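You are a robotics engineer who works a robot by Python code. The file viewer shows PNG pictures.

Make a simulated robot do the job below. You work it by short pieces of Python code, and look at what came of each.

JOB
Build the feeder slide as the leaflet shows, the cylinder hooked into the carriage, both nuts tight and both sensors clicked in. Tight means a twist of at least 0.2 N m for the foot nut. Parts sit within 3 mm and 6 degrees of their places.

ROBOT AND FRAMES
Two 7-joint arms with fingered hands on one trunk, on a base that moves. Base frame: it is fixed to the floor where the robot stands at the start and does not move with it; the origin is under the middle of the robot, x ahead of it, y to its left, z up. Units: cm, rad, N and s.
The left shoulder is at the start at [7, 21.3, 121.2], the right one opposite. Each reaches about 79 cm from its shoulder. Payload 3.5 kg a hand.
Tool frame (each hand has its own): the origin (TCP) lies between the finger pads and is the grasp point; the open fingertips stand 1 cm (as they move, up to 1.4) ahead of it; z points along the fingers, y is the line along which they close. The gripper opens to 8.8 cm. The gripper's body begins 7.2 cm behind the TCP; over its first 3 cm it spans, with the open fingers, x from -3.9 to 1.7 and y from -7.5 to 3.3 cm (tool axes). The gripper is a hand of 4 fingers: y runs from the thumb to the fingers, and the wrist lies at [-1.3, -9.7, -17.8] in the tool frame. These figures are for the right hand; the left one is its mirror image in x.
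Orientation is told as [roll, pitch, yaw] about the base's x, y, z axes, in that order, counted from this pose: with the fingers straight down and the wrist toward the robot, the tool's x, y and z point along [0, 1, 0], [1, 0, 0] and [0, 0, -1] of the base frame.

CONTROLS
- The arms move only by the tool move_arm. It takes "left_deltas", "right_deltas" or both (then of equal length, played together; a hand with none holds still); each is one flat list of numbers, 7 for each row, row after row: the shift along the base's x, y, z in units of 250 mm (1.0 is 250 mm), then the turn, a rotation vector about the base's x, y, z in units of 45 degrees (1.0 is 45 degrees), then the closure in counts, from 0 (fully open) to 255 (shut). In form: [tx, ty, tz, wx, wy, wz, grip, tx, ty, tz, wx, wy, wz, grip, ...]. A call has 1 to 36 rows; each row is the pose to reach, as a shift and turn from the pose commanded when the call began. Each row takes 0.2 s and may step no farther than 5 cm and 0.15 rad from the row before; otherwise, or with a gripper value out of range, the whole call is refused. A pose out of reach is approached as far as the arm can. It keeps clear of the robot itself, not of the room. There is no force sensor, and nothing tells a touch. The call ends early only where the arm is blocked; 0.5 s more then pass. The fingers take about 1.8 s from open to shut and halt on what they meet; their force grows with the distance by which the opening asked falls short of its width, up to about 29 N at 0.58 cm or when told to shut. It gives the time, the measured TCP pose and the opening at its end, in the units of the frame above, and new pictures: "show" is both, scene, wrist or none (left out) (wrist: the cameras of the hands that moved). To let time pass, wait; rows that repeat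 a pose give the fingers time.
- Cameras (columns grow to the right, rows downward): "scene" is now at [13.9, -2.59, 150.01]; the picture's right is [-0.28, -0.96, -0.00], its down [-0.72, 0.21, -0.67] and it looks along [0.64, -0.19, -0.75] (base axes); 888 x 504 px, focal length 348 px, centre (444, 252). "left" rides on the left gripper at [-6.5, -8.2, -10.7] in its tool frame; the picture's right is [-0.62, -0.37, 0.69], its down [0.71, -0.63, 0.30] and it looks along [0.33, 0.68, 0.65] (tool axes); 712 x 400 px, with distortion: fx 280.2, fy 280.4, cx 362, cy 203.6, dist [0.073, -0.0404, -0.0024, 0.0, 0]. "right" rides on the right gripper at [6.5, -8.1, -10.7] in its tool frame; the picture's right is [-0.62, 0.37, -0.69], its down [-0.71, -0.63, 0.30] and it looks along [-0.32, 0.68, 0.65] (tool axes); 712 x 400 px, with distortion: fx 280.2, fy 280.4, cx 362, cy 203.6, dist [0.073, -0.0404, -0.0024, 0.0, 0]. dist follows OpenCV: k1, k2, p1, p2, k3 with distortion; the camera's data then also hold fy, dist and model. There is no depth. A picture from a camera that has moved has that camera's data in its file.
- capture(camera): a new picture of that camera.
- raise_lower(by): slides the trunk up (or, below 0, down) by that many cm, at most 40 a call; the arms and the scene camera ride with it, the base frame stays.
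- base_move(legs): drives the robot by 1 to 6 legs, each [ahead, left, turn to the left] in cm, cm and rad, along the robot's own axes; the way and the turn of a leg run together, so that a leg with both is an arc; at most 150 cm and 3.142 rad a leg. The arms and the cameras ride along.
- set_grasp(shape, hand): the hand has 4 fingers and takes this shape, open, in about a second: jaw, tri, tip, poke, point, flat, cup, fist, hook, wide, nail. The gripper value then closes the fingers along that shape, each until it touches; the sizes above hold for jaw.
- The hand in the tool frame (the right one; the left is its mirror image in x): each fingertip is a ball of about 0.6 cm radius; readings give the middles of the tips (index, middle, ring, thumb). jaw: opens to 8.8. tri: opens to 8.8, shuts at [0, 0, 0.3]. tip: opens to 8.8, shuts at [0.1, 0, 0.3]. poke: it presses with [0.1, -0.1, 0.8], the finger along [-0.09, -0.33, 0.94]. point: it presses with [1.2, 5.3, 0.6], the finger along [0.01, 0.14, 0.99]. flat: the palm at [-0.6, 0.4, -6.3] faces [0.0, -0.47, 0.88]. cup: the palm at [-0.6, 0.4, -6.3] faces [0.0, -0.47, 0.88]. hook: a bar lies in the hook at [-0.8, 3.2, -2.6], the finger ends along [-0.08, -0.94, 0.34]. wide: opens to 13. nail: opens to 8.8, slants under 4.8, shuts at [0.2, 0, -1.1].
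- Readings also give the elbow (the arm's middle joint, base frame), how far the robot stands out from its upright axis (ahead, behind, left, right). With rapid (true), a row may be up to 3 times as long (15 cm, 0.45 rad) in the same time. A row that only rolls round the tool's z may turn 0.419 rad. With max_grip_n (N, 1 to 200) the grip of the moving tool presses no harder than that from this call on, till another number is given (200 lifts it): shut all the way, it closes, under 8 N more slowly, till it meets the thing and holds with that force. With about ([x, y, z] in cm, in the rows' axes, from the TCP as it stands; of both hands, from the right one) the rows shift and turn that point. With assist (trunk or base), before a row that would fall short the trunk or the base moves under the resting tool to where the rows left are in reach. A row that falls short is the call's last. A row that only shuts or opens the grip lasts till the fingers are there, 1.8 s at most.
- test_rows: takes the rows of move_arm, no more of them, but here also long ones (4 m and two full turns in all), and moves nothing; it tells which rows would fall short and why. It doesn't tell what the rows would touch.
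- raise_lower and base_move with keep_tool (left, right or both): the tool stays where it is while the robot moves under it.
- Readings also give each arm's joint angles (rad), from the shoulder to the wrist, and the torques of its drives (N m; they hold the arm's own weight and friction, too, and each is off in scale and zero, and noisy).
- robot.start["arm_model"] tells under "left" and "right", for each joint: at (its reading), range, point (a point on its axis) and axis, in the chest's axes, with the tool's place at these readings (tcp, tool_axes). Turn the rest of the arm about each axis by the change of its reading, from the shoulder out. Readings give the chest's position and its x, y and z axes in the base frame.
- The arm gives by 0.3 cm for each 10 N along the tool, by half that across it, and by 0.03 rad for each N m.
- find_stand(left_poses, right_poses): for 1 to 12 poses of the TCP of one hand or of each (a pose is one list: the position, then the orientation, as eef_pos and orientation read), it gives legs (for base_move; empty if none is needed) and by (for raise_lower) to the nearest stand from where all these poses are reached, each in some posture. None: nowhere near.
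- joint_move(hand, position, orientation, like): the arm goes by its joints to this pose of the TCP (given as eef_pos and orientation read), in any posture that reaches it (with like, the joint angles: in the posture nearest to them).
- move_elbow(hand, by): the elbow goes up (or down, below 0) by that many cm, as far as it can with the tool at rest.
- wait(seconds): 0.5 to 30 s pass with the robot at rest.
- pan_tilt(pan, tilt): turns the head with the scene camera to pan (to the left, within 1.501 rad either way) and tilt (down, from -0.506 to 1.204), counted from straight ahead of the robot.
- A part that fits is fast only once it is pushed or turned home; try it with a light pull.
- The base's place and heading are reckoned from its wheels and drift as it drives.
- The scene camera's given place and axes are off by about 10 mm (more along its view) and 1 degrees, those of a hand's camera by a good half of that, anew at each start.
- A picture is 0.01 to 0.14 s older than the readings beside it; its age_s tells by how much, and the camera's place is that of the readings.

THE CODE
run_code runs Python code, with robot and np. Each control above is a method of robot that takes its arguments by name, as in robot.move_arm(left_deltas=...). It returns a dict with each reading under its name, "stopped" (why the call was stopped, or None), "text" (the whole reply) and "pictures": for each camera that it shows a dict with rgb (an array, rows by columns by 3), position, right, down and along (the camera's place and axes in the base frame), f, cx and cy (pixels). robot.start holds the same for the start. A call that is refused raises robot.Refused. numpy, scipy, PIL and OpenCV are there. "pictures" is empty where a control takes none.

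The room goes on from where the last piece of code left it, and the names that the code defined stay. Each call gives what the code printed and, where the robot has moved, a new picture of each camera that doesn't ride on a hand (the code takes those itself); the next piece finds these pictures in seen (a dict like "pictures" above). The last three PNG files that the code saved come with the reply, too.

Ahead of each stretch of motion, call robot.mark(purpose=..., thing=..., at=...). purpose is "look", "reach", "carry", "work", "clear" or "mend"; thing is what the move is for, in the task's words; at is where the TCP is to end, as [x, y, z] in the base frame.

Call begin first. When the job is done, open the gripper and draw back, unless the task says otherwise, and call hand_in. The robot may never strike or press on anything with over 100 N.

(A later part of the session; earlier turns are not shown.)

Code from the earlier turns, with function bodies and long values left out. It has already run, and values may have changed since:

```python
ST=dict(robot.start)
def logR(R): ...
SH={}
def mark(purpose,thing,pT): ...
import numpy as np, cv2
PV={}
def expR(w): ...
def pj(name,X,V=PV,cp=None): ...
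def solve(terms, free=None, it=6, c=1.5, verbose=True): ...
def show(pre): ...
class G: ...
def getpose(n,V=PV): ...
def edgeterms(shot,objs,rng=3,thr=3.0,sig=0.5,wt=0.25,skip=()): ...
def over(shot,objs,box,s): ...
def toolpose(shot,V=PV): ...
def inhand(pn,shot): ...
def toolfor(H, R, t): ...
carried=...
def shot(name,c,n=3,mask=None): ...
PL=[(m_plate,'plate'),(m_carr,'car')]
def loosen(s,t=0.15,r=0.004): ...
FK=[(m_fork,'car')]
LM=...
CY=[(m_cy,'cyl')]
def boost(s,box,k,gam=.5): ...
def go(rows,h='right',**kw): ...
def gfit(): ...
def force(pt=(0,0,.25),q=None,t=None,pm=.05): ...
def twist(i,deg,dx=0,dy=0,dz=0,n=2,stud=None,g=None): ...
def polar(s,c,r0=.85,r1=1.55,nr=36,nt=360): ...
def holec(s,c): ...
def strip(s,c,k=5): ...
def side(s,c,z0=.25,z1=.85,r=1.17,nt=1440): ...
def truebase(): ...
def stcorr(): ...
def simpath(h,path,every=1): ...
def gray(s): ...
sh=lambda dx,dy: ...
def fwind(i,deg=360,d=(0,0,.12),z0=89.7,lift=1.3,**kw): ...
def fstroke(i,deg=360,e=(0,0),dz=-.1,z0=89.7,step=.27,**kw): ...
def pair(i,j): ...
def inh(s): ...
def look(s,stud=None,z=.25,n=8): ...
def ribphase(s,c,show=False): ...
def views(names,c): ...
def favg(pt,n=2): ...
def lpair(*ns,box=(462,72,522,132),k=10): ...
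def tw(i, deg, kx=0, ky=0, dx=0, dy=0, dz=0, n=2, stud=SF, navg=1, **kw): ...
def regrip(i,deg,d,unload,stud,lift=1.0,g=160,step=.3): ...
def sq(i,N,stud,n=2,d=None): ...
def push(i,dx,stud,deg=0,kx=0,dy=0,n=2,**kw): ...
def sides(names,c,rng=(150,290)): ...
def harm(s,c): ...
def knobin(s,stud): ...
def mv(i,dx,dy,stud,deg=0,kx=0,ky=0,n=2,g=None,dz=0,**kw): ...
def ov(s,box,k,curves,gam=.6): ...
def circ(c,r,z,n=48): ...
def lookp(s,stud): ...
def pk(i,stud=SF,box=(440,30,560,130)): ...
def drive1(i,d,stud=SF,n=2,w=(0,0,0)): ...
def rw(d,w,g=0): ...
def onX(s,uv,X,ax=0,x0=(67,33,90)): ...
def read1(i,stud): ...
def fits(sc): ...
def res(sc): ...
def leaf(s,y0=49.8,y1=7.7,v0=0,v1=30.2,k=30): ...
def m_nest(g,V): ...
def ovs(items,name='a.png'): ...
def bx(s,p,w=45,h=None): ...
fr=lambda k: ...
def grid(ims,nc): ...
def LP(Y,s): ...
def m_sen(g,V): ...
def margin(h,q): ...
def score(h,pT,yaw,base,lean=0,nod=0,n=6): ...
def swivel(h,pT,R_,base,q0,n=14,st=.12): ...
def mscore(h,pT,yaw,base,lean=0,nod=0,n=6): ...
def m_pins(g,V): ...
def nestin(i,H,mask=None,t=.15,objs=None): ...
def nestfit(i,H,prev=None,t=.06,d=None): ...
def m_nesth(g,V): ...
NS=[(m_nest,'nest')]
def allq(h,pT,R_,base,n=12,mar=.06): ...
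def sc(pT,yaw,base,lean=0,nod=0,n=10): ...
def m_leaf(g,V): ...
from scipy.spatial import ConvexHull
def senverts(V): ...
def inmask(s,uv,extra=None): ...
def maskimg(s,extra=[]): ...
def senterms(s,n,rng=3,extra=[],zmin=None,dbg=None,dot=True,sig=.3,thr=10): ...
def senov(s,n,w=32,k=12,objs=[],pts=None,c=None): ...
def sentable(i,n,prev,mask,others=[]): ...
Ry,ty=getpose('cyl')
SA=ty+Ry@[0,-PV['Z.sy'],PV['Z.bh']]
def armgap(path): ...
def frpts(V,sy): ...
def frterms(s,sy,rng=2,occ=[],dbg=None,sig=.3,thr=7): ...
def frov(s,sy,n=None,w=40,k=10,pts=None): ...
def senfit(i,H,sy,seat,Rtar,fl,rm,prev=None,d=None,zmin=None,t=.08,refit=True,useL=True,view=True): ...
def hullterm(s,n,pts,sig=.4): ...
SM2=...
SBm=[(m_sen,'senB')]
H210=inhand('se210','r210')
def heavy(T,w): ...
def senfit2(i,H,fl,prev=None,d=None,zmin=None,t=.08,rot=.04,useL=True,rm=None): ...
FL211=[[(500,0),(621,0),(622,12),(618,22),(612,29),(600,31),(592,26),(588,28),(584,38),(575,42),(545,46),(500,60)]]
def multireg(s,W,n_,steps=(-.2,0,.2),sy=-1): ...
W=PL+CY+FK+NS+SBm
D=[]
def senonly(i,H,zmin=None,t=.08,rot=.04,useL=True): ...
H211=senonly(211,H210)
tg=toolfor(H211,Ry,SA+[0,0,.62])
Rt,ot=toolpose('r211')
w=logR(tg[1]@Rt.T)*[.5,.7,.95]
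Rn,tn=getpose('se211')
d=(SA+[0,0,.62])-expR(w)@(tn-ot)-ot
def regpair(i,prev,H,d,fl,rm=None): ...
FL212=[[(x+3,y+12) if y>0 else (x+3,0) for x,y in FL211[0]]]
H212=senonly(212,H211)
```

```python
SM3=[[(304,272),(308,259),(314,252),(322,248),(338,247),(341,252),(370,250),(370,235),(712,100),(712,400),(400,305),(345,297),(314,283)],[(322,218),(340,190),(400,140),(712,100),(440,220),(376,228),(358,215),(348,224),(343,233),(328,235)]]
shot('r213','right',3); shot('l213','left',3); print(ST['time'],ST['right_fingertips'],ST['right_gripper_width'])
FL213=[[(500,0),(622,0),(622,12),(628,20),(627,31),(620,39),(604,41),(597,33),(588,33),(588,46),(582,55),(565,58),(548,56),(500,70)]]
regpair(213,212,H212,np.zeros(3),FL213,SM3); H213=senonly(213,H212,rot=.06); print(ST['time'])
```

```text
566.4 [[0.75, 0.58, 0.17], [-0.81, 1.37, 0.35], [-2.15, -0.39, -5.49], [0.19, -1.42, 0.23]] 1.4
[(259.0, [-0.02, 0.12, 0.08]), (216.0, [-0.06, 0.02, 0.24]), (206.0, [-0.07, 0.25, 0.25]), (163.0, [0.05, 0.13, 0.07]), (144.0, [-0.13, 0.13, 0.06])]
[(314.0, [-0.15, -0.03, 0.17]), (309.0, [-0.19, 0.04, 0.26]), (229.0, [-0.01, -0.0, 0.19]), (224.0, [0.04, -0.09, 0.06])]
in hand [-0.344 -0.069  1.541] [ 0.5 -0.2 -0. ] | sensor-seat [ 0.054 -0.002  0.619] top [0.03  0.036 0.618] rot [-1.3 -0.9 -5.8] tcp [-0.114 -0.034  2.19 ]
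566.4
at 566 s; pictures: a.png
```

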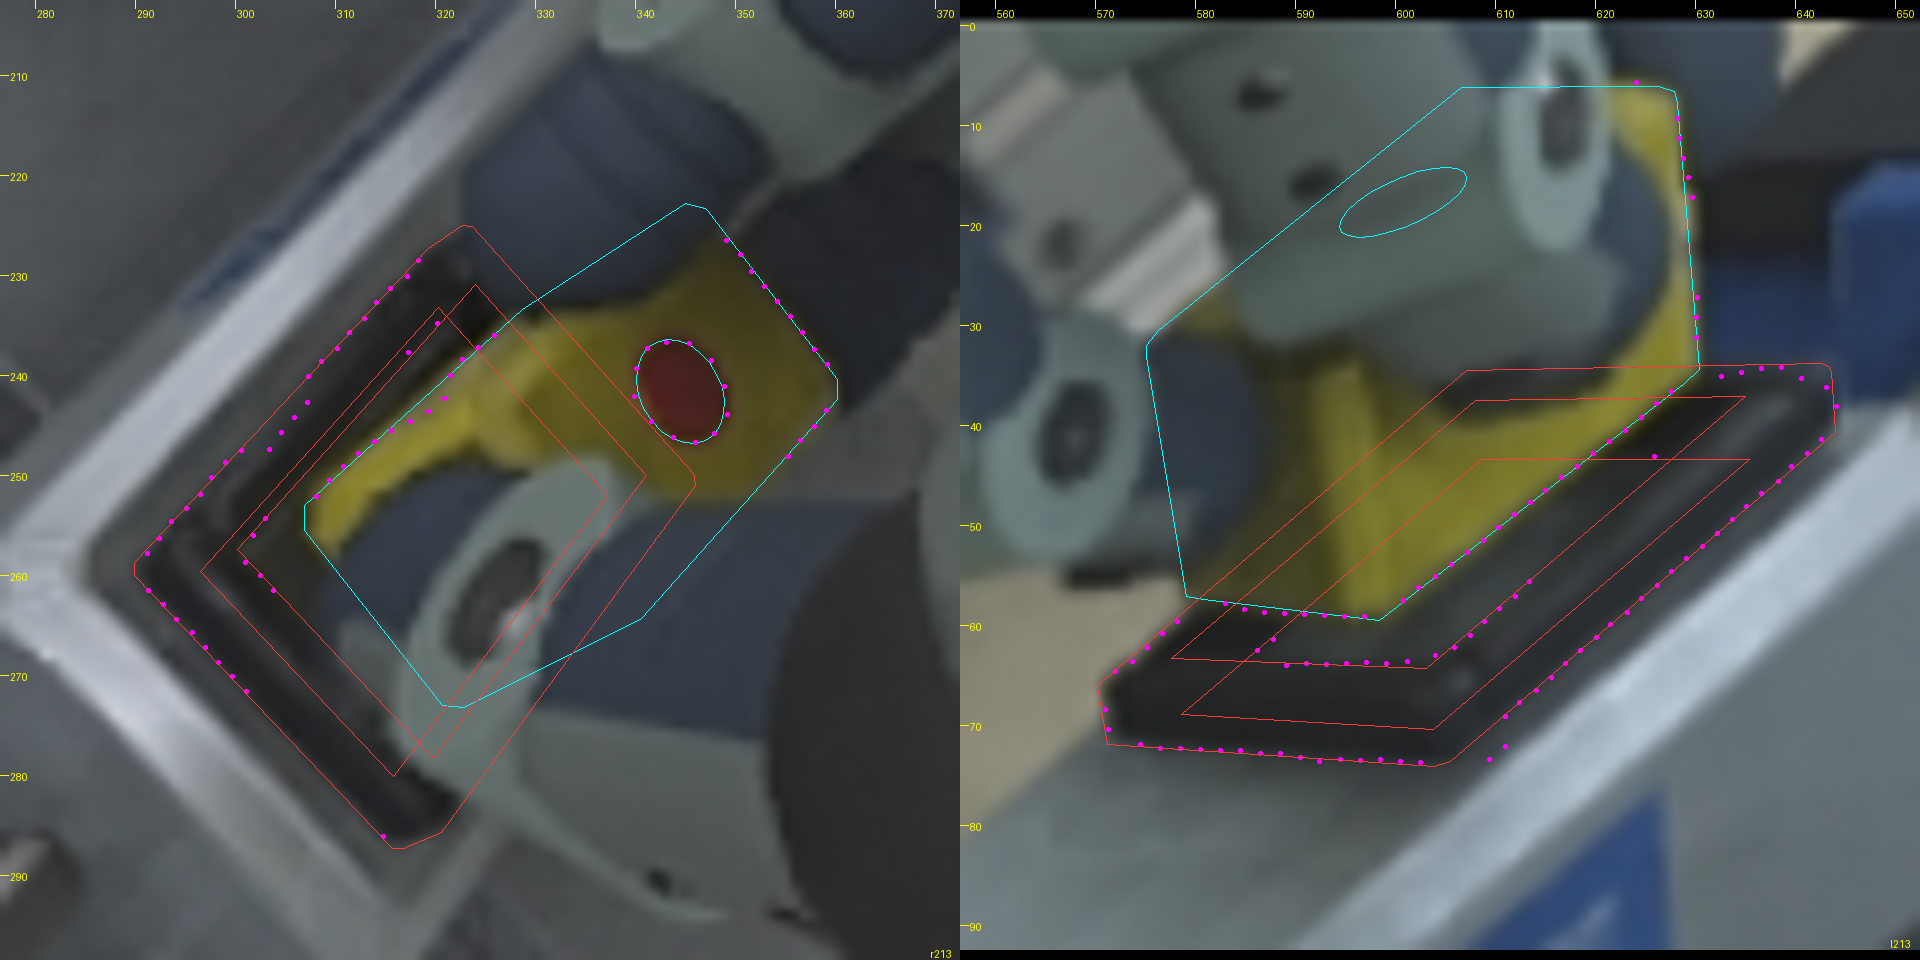

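```python
Rt,ot=toolpose('r213'); Rn,tn=getpose('se213'); w=logR(Ry@Rn.T)*[.6,.6,1.0]
d=(SA+[0,0,.62])-expR(w)@(tn-ot)-ot; print(d,np.degrees(w))
go(rw(d*.8,w*.8,255)+rw(d+[0,0,-.05],w,255)+rw(d+[0,0,-.3],w,255)+rw(d+[0,0,-.6],w,255)+rw(d+[0,0,-.8],w,255))
FL214=[[(x+2,y+10) if y>0 else (x+2,0) for x,y in FL213[0]]]
regpair(214,213,H213,d+[0,0,-.6],FL214,SM3); H214=senonly(214,H213,zmin=.6,t=.12,rot=.06); force(pt=(0,0,1.6)); print(ST['right_fingertips'])
```

```text
[-0.03532637 -0.0341311   0.00184888] [0.75502023 0.51725189 5.77444948]
right T [67.92 27.93 91.08] rpy(deg) [  6.8  -3.3 104.7] w 1.5 q [1.478, 0.632, 0.981, 2.192, 0.267, 0.503, -1.468] elbowT [ 92.   2. 124.] tau [9.12, -0.42, 3.12, 2.28, -0.5, 0.13, -0.05] t 567.7
[(146.0, [0.13, 0.08, 0.22]), (141.0, [0.13, 0.15, 0.21]), (135.0, [-0.22, 0.08, 0.22]), (135.0, [-0.15, 0.08, 0.22]), (135.0, [-0.15, 0.15, 0.19])]
[(256.0, [-0.17, 0.06, 0.26]), (249.0, [-0.1, -0.04, 0.14]), (192.0, [0.07, -0.08, 0.08]), (175.0, [-0.04, 0.03, 0.22])]
in hand [-0.408 -0.062  1.493] [-0.  -0.7  0.2] | sensor-seat [ 0.273 -0.071  0.073] top [ 0.256 -0.052  0.073] rot [-0.6 -0.6 -0.1] tcp [ 0.07  -0.151  1.606]
dtau [-1.57  0.03 -1.45  0.35  0.19  0.12 -0.08] wrench [ 0.08  2.12  6.   -0.06 -0.01 -0.05] sd [0.45 1.28 1.95 0.1  0.05 0.05]
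[[0.75, 0.58, 0.17], [-0.81, 1.37, 0.35], [-2.15, -0.39, -5.49], [-0.07, -1.37, 0.21]]
at 568 s; pictures: scene, a.png
```

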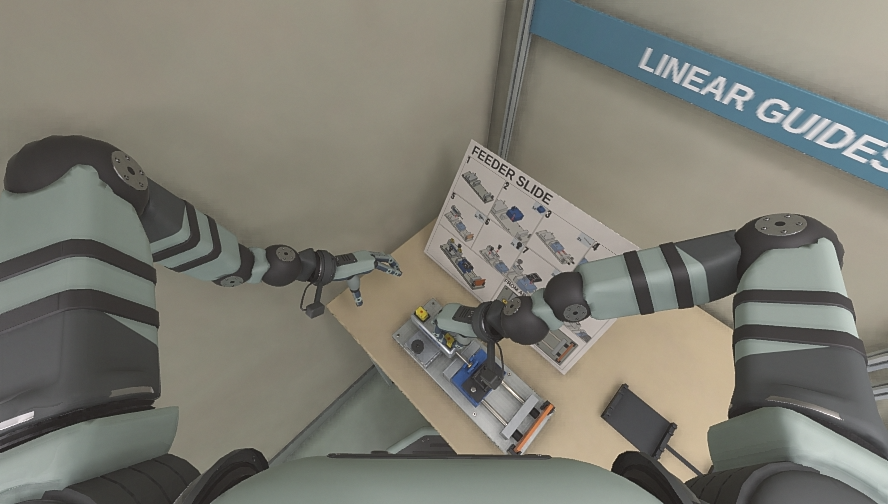

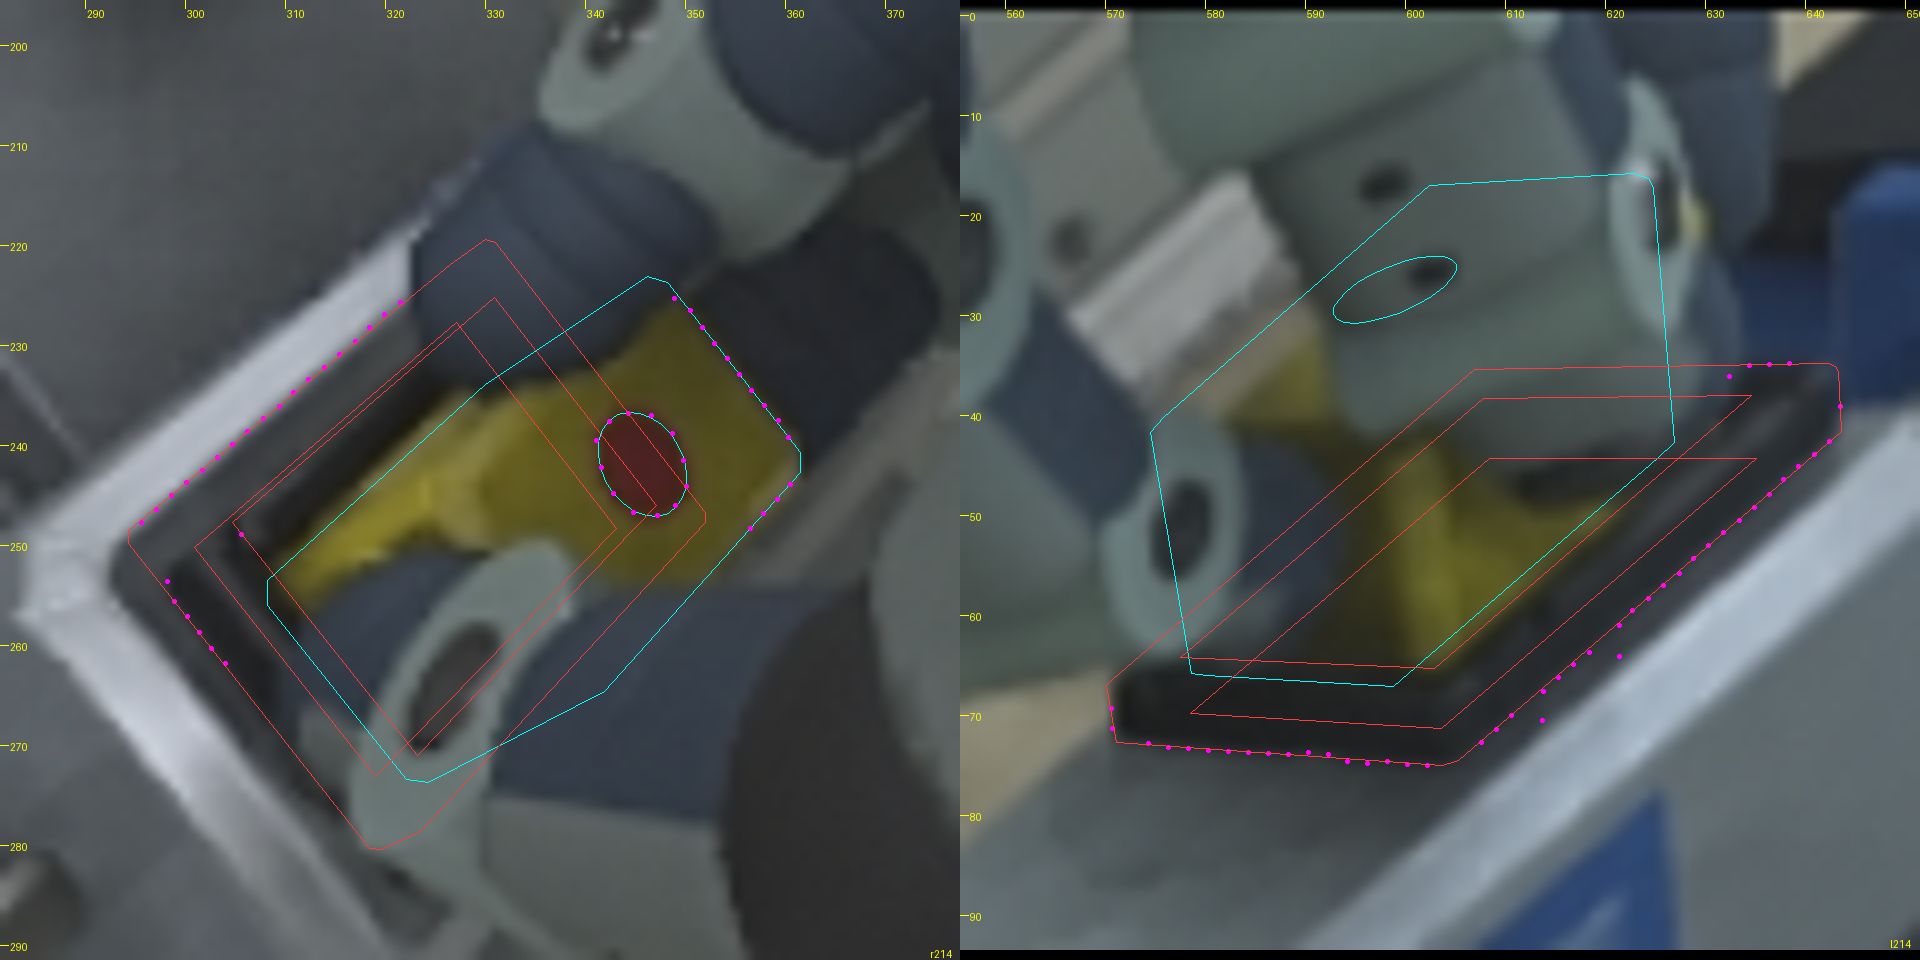

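```python
def multireg(s,W,n_,steps=(-.2,0,.2),sy=-1,zs=(0,),fw=.8):
    R_,t_=getpose(n_); u=pj(s,senverts(PV)@R_.T+t_); m0=SH[s]['mask']; SH[s]['mask']=m0+[[tuple(x) for x in u[ConvexHull(u).vertices].round().astype(int).tolist()]]
    ks=[f'{s}.{a}{k}' for a in 'tr' for k in range(3)]; v0=[PV[k] for k in ks]; fr_=lambda k:k.startswith(s+'.'); out=[]
    for dz in zs:
      for dx in steps:
        for dy in steps:
            for k,v in zip(ks,v0): PV[k]=v
            PV[s+'.t0']+=dx; PV[s+'.t1']+=dy; PV[s+'.t2']+=dz
            for rg in (3,2,1.5): solve(edgeterms(s,W,rg)+(heavy(frterms(s,sy,rg),fw) if rg<2 else []),free=fr_,it=2,verbose=False)
            r=np.concatenate([t(PV) for t in edgeterms(s,W,1.5)]); rf=np.concatenate([t(PV) for t in frterms(s,sy,1.5)] or [np.zeros(0)])
            out.append((float((np.abs(r)<1).sum()+2*(np.abs(rf)<1.5).sum()),[PV[k] for k in ks]))
    out.sort(key=lambda x:-x[0]); print([(o[0],np.round(o[1][:3],2).tolist()) for o in out[:5]])
    for k,v in zip(ks,out[0][1]): PV[k]=v
    SH[s]['mask']=m0
for k in range(3): PV[f'r214.t{k}']=[-.08,.12,.12][k]; PV[f'r214.r{k}']=0
carried('se214',H213,'r214'); multireg('r214',W,'se214',(-.15,0,.15)); show('r214')
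H214=senonly(214,H213,zmin=.6,t=.12,rot=.06); ovs([('r214',W,(60,100,400,400),3)],'b.png')
```

```text
[(143.0, [-0.17, 0.19, 0.06]), (143.0, [0.13, 0.12, 0.16]), (142.0, [-0.19, 0.12, 0.16]), (136.0, [-0.16, 0.13, 0.16]), (129.0, [0.15, 0.22, -0.01])]
r214.t0=-0.17(0.01) r214.r0=0.0051(0.0025) r214.t1=0.19(0.01) r214.r1=0.0008(0.0038) r214.t2=0.06(0.02) r214.r2=0.0020(0.0015)
in hand [-0.408 -0.062  1.493] [-0.  -0.7  0.2] | sensor-seat [-0.016  0.054 -0.095] top [-0.046  0.066 -0.095] rot [-0.4 -1.  -0. ] tcp [-0.23  -0.033  1.437]
at 568 s; pictures: a.png, b.png
```

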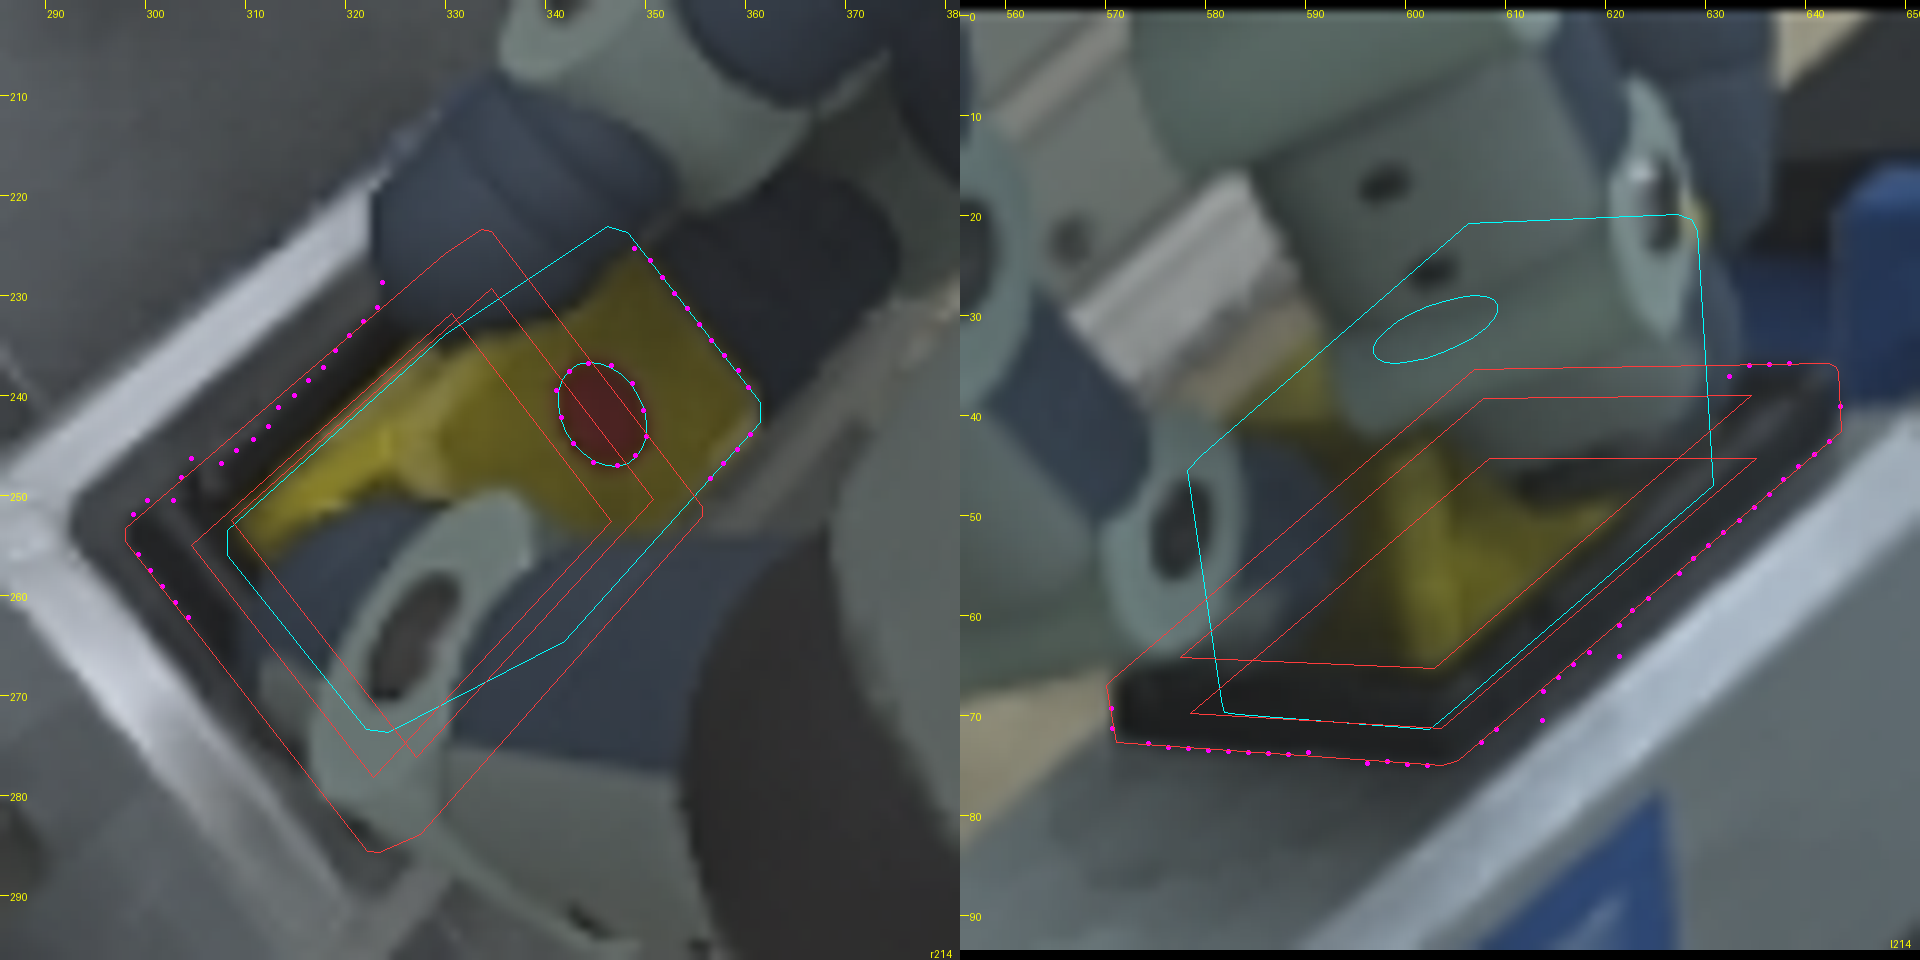

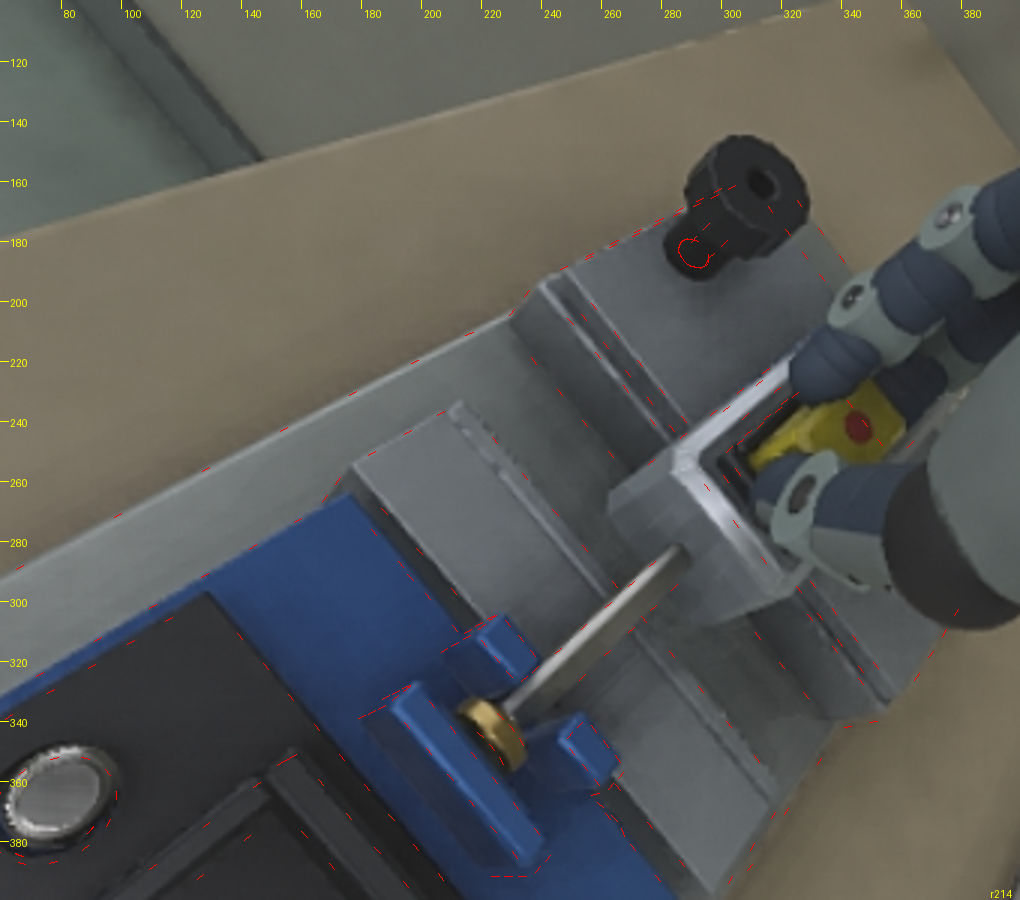

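```python
mark('work','sensor',SA+[0,0,1.4])
go(rw([0,0,-.3],[0,0,0],255)+rw([0,0,-.7],[0,0,0],255)*2)
shot('r215','right',3); shot('l215','left',3); force(pt=(0,0,1.6)); print(ST['right_fingertips'])
grid([boost('r214',(280,200,380,300),8,.7),boost('r215',(280,200,380,300),8,.7),boost('l214',(555,0,655,100),8,.7),boost('l215',(555,0,655,100),8,.7)],2).save('a.png')
```

```text
right T [67.86 27.94 90.89] rpy(deg) [  6.8  -3.6 104.8] w 1.71 q [1.468, 0.63, 0.977, 2.18, 0.25, 0.501, -1.485] elbowT [ 92.   2. 124.] tau [7.5, 0.26, 1.13, 0.18, 0.74, 0.4, -0.06] t 568.6
dtau [-3.21  0.7  -3.44 -1.78  1.43  0.4  -0.1 ] wrench [-1.47  0.65 12.06 -0.02  0.    0.07] sd [0.45 1.28 1.97 0.1  0.05 0.05]
[[0.54, 0.53, 0.07], [-0.83, 1.2, 0.25], [-2.15, -0.39, -5.49], [0.03, -1.49, 0.15]]
at 569 s; pictures: scene, a.png
```

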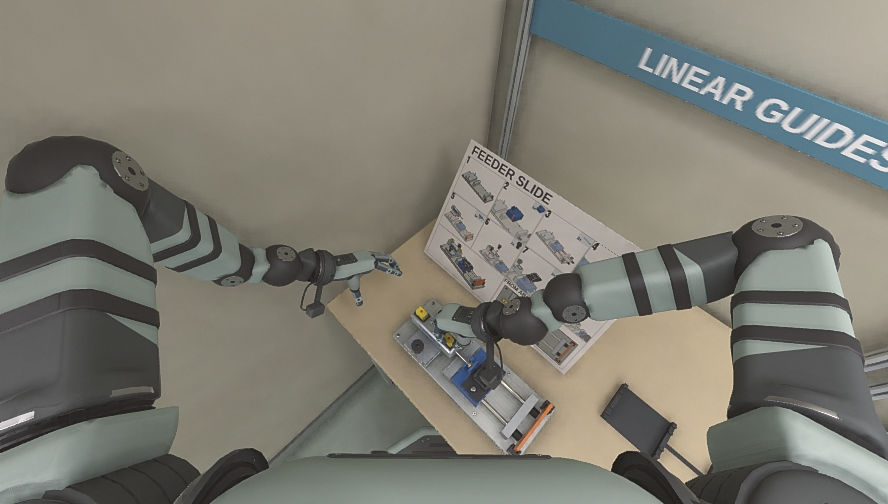

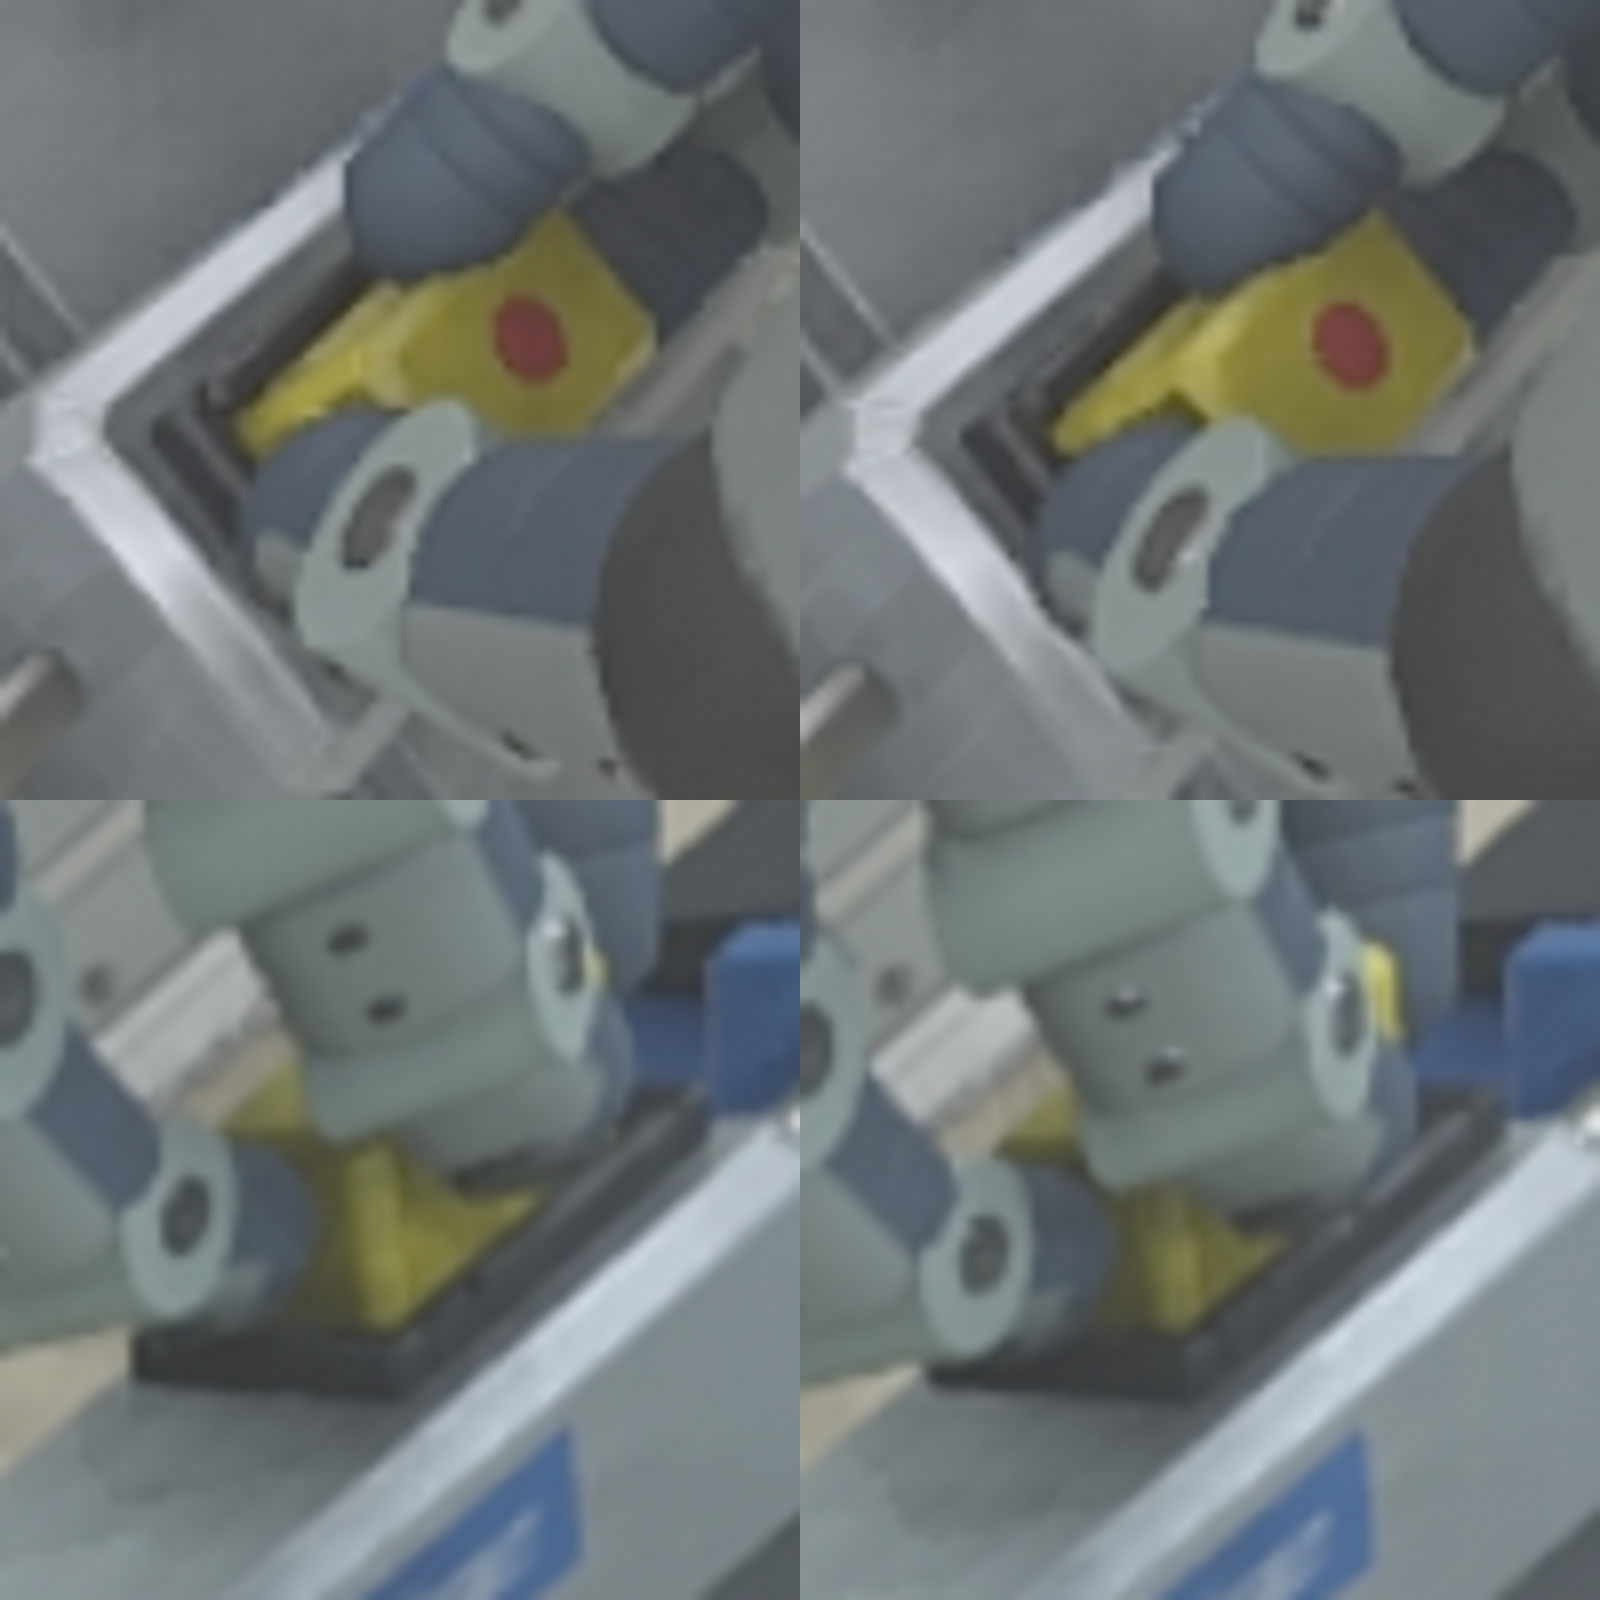

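```python
go(rw([0,0,-.35],[0,0,0],255)*2); force(pt=(0,0,1.6)); print(ST['right_fingertips']); shot('r216','right',3); shot('l216','left',3)
go(rw([0,0,.5],[0,0,0],255)+rw([0,0,1.0],[0,0,0],255)+rw([0,0,1.2],[0,0,0],255)); force(pt=(0,0,1.6)); print(ST['right_fingertips']); shot('r217','right',3); shot('l217','left',3)
grid([boost('r216',(280,200,380,300),8,.7),boost('r217',(280,200,380,300),8,.7),boost('l216',(555,0,655,100),8,.7),boost('l217',(555,0,655,100),8,.7)],2).save('a.png')
```

```text
right T [67.72 28.   90.96] rpy(deg) [  6.8  -3.8 104.6] w 1.72 q [1.464, 0.628, 0.976, 2.176, 0.244, 0.501, -1.489] elbowT [ 92.   2. 123.] tau [5.91, -0.71, -0.25, -1.29, 1.43, 0.36, -0.05] t 569.1
dtau [-4.8  -0.27 -4.82 -3.27  2.12  0.36 -0.09] wrench [-1.24  2.34 19.77  0.02  0.01  0.1 ] sd [0.45 1.29 1.97 0.1  0.05 0.05]
[[0.54, 0.53, 0.07], [-0.83, 1.2, 0.25], [-2.15, -0.39, -5.49], [0.03, -1.49, 0.15]]
right T [67.83 28.   91.09] rpy(deg) [  6.9  -3.2 104.9] w 1.48 q [1.482, 0.632, 0.974, 2.192, 0.264, 0.503, -1.47] elbowT [ 92.   2. 124.] tau [11.22, 0.35, 4.26, 3.47, -0.79, 0.17, 0.09] t 570.0
dtau [ 0.53  0.8  -0.3   1.54 -0.1   0.16  0.05] wrench [-0.15 -2.25 -3.6  -0.05 -0.02  0.1 ] sd [0.45 1.28 1.96 0.1  0.05 0.05]
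[[0.76, 0.54, 0.2], [-0.73, 1.44, 0.33], [-2.15, -0.39, -5.49], [0.07, -1.53, 0.18]]
at 570 s; pictures: scene, a.png
```

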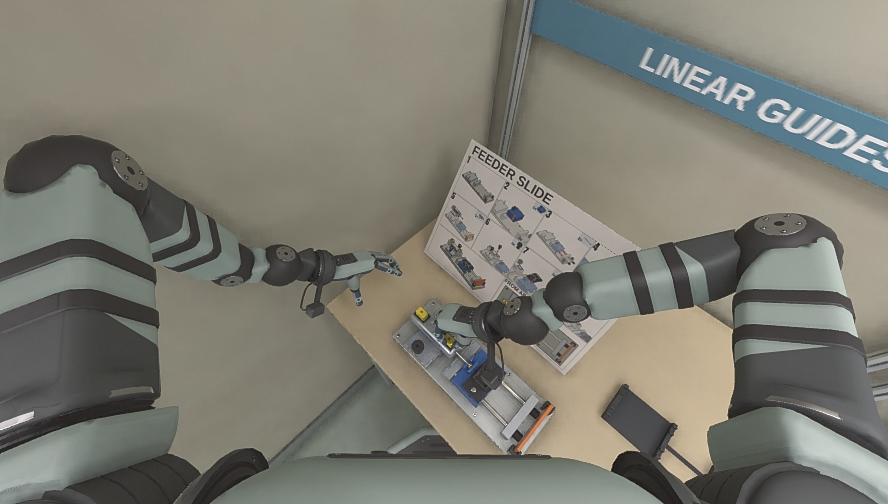

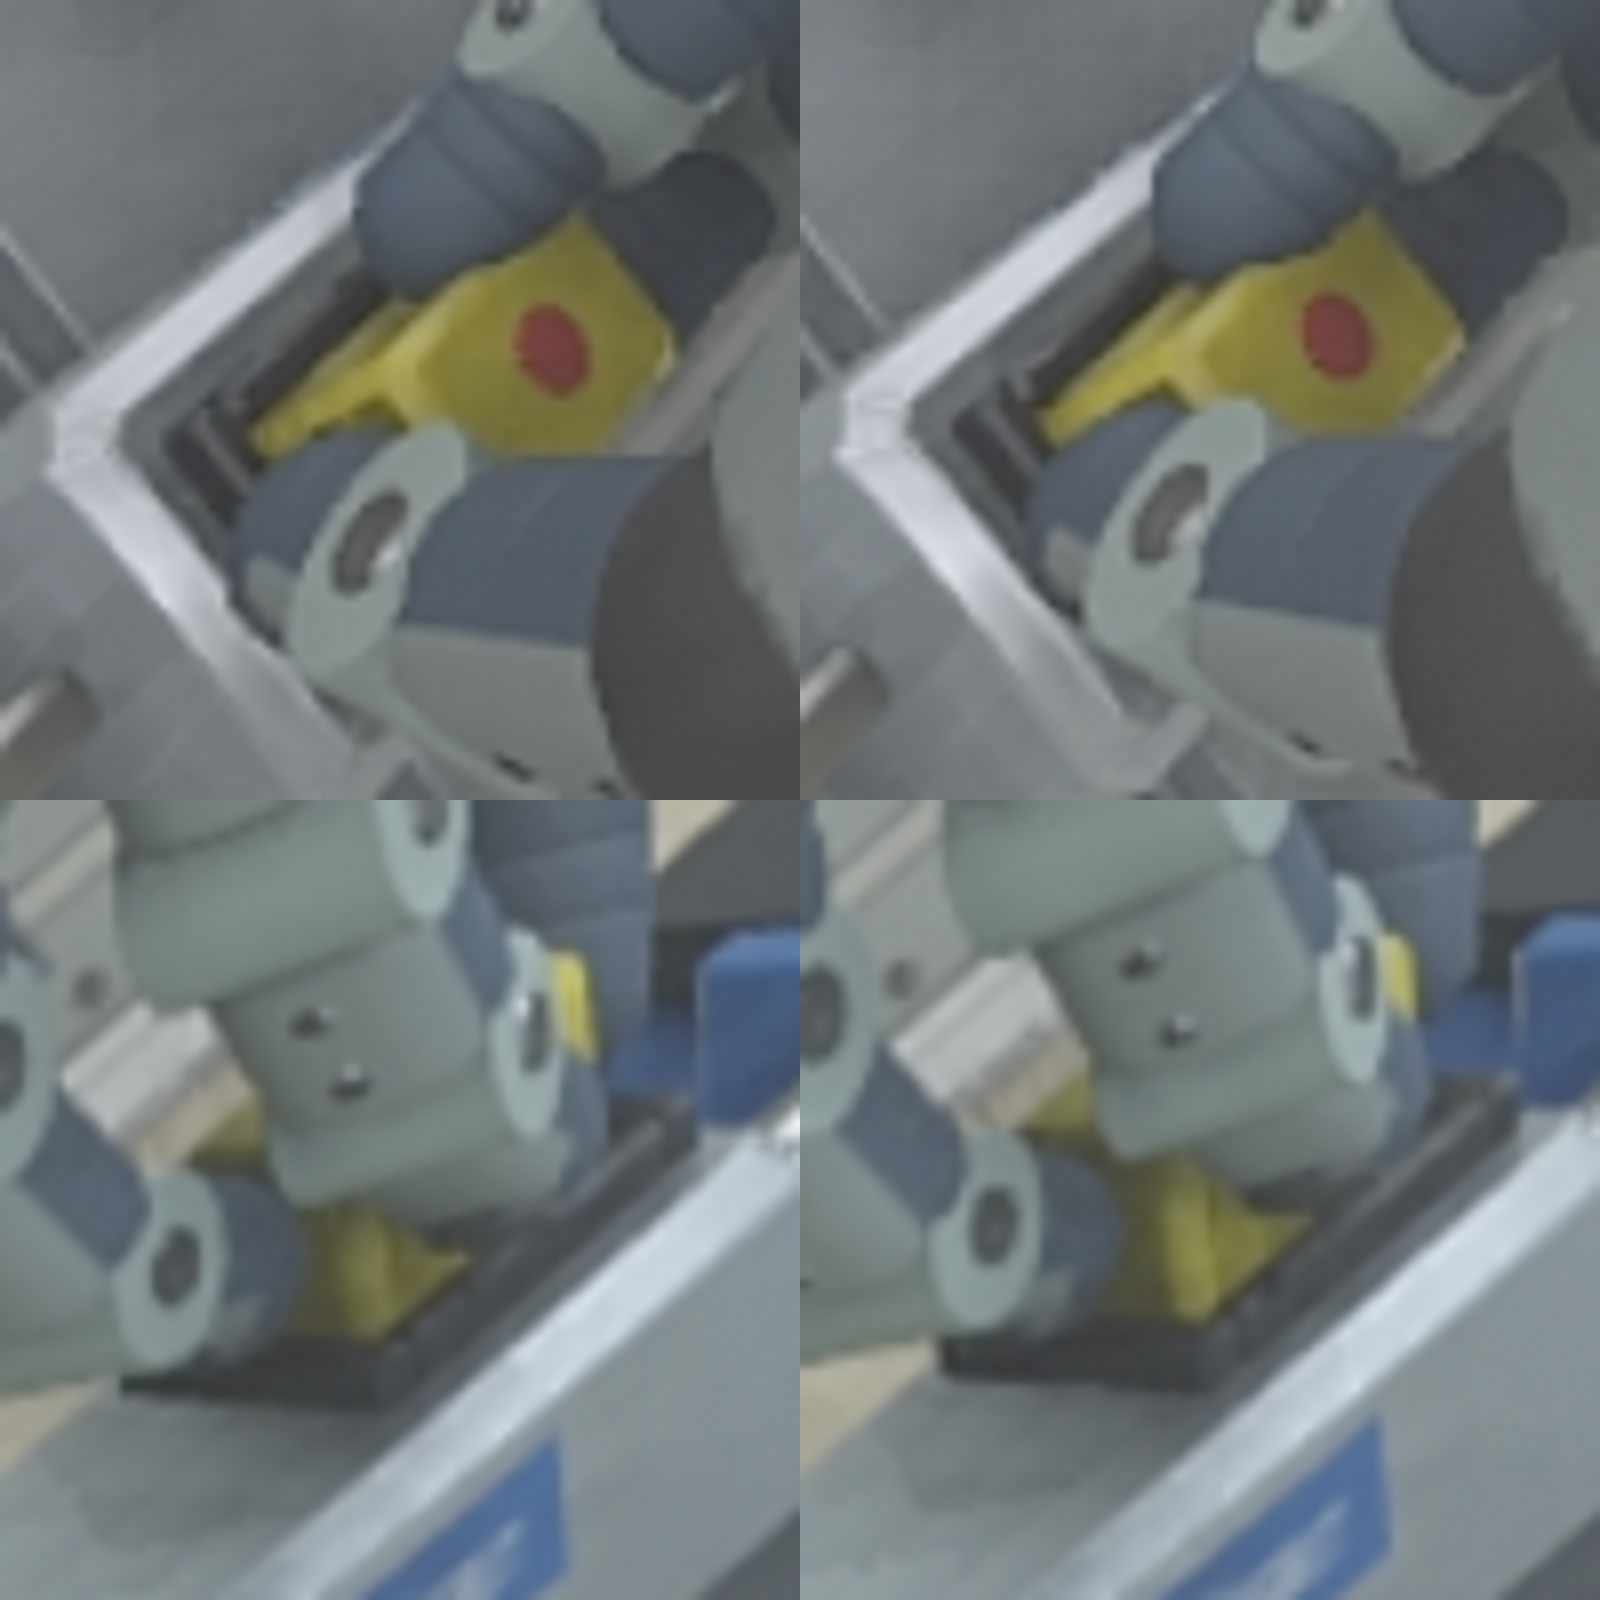

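```python
go(rw([0,0,.28],[0,0,0],255)*2); force(pt=(0,0,1.6)); print(ST['right_fingertips']); shot('r218','right',3); shot('l218','left',3)
def lk(a,b,P_,w=11):
    ga,gb=[np.clip(255*(SH[s]['rgb'].astype(np.float32).mean(2)/255)**.7,0,255).astype(np.uint8) for s in (a,b)]; P_=np.array(P_,np.float32).reshape(-1,1,2)
    Q_,ok,er=cv2.calcOpticalFlowPyrLK(ga,gb,P_,None,winSize=(w,w),maxLevel=1); return (Q_-P_).reshape(-1,2).astype(float).round(2).tolist()
def dotc(s,box=(330,225,362,258)):
    a=SH[s]['rgb'][box[1]:box[3],box[0]:box[2]].astype(float); m=np.clip(a[...,0]-a[...,1]-15,0,None); yy,xx=np.mgrid[box[1]:box[3],box[0]:box[2]]; return np.array([(m*xx).sum(),(m*yy).sum()])/m.sum()
for s in ('r214','r216','r217','r218'): print(s,'dot',(dotc(s)-dotc('r214')).round(2),'cyl corner, rod root, frame corner',lk('r214',s,[(288,253),(287,284),(301,252)],13))
for s in ('l216','l217','l218'): print(s,'frame corners',lk('l214',s,[(573,72),(604,74),(641,39)],9))
grid([boost('r217',(280,200,380,300),8,.7),boost('r218',(280,200,380,300),8,.7),boost('l217',(555,0,655,100),8,.7),boost('l218',(555,0,655,100),8,.7)],2).save('a.png')
```

```text
right T [67.89 27.92 91.19] rpy(deg) [  6.8  -3.1 104.7] w 1.38 q [1.487, 0.63, 0.974, 2.196, 0.269, 0.504, -1.461] elbowT [ 92.   2. 124.] tau [12.29, -0.49, 5.41, 4.82, -1.36, -0.02, 0.17] t 570.4
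dtau [ 1.6  -0.04  0.85  2.91 -0.67 -0.03  0.13] wrench [ 1.05 -2.5  -8.   -0.05 -0.03  0.11] sd [0.45 1.28 1.95 0.1  0.05 0.05]
[[0.76, 0.54, 0.2], [-0.7, 1.41, 0.29], [-2.15, -0.39, -5.49], [0.07, -1.53, 0.18]]
r214 dot [0. 0.] cyl corner, rod root, frame corner [[0.0, 0.0], [0.0, 0.0], [0.0, 0.0]]
r216 dot [2.57 1.01] cyl corner, rod root, frame corner [[1.75, 1.39], [1.29, 2.31], [1.92, 1.16]]
r217 dot [ 0.56 -0.56] cyl corner, rod root, frame corner [[0.56, -0.61], [0.48, -0.38], [0.74, -0.55]]
r218 dot [-1.05 -0.05] cyl corner, rod root, frame corner [[-0.81, -0.64], [-0.87, -0.51], [-0.74, -0.69]]
l216 frame corners [[-0.86, 1.29], [-1.58, 1.25], [-1.94, 1.33]]
l217 frame corners [[1.08, -1.1], [0.77, -1.39], [0.69, -0.91]]
l218 frame corners [[1.29, -1.16], [1.3, -1.26], [1.05, -1.0]]
at 570 s; pictures: scene, a.png
```

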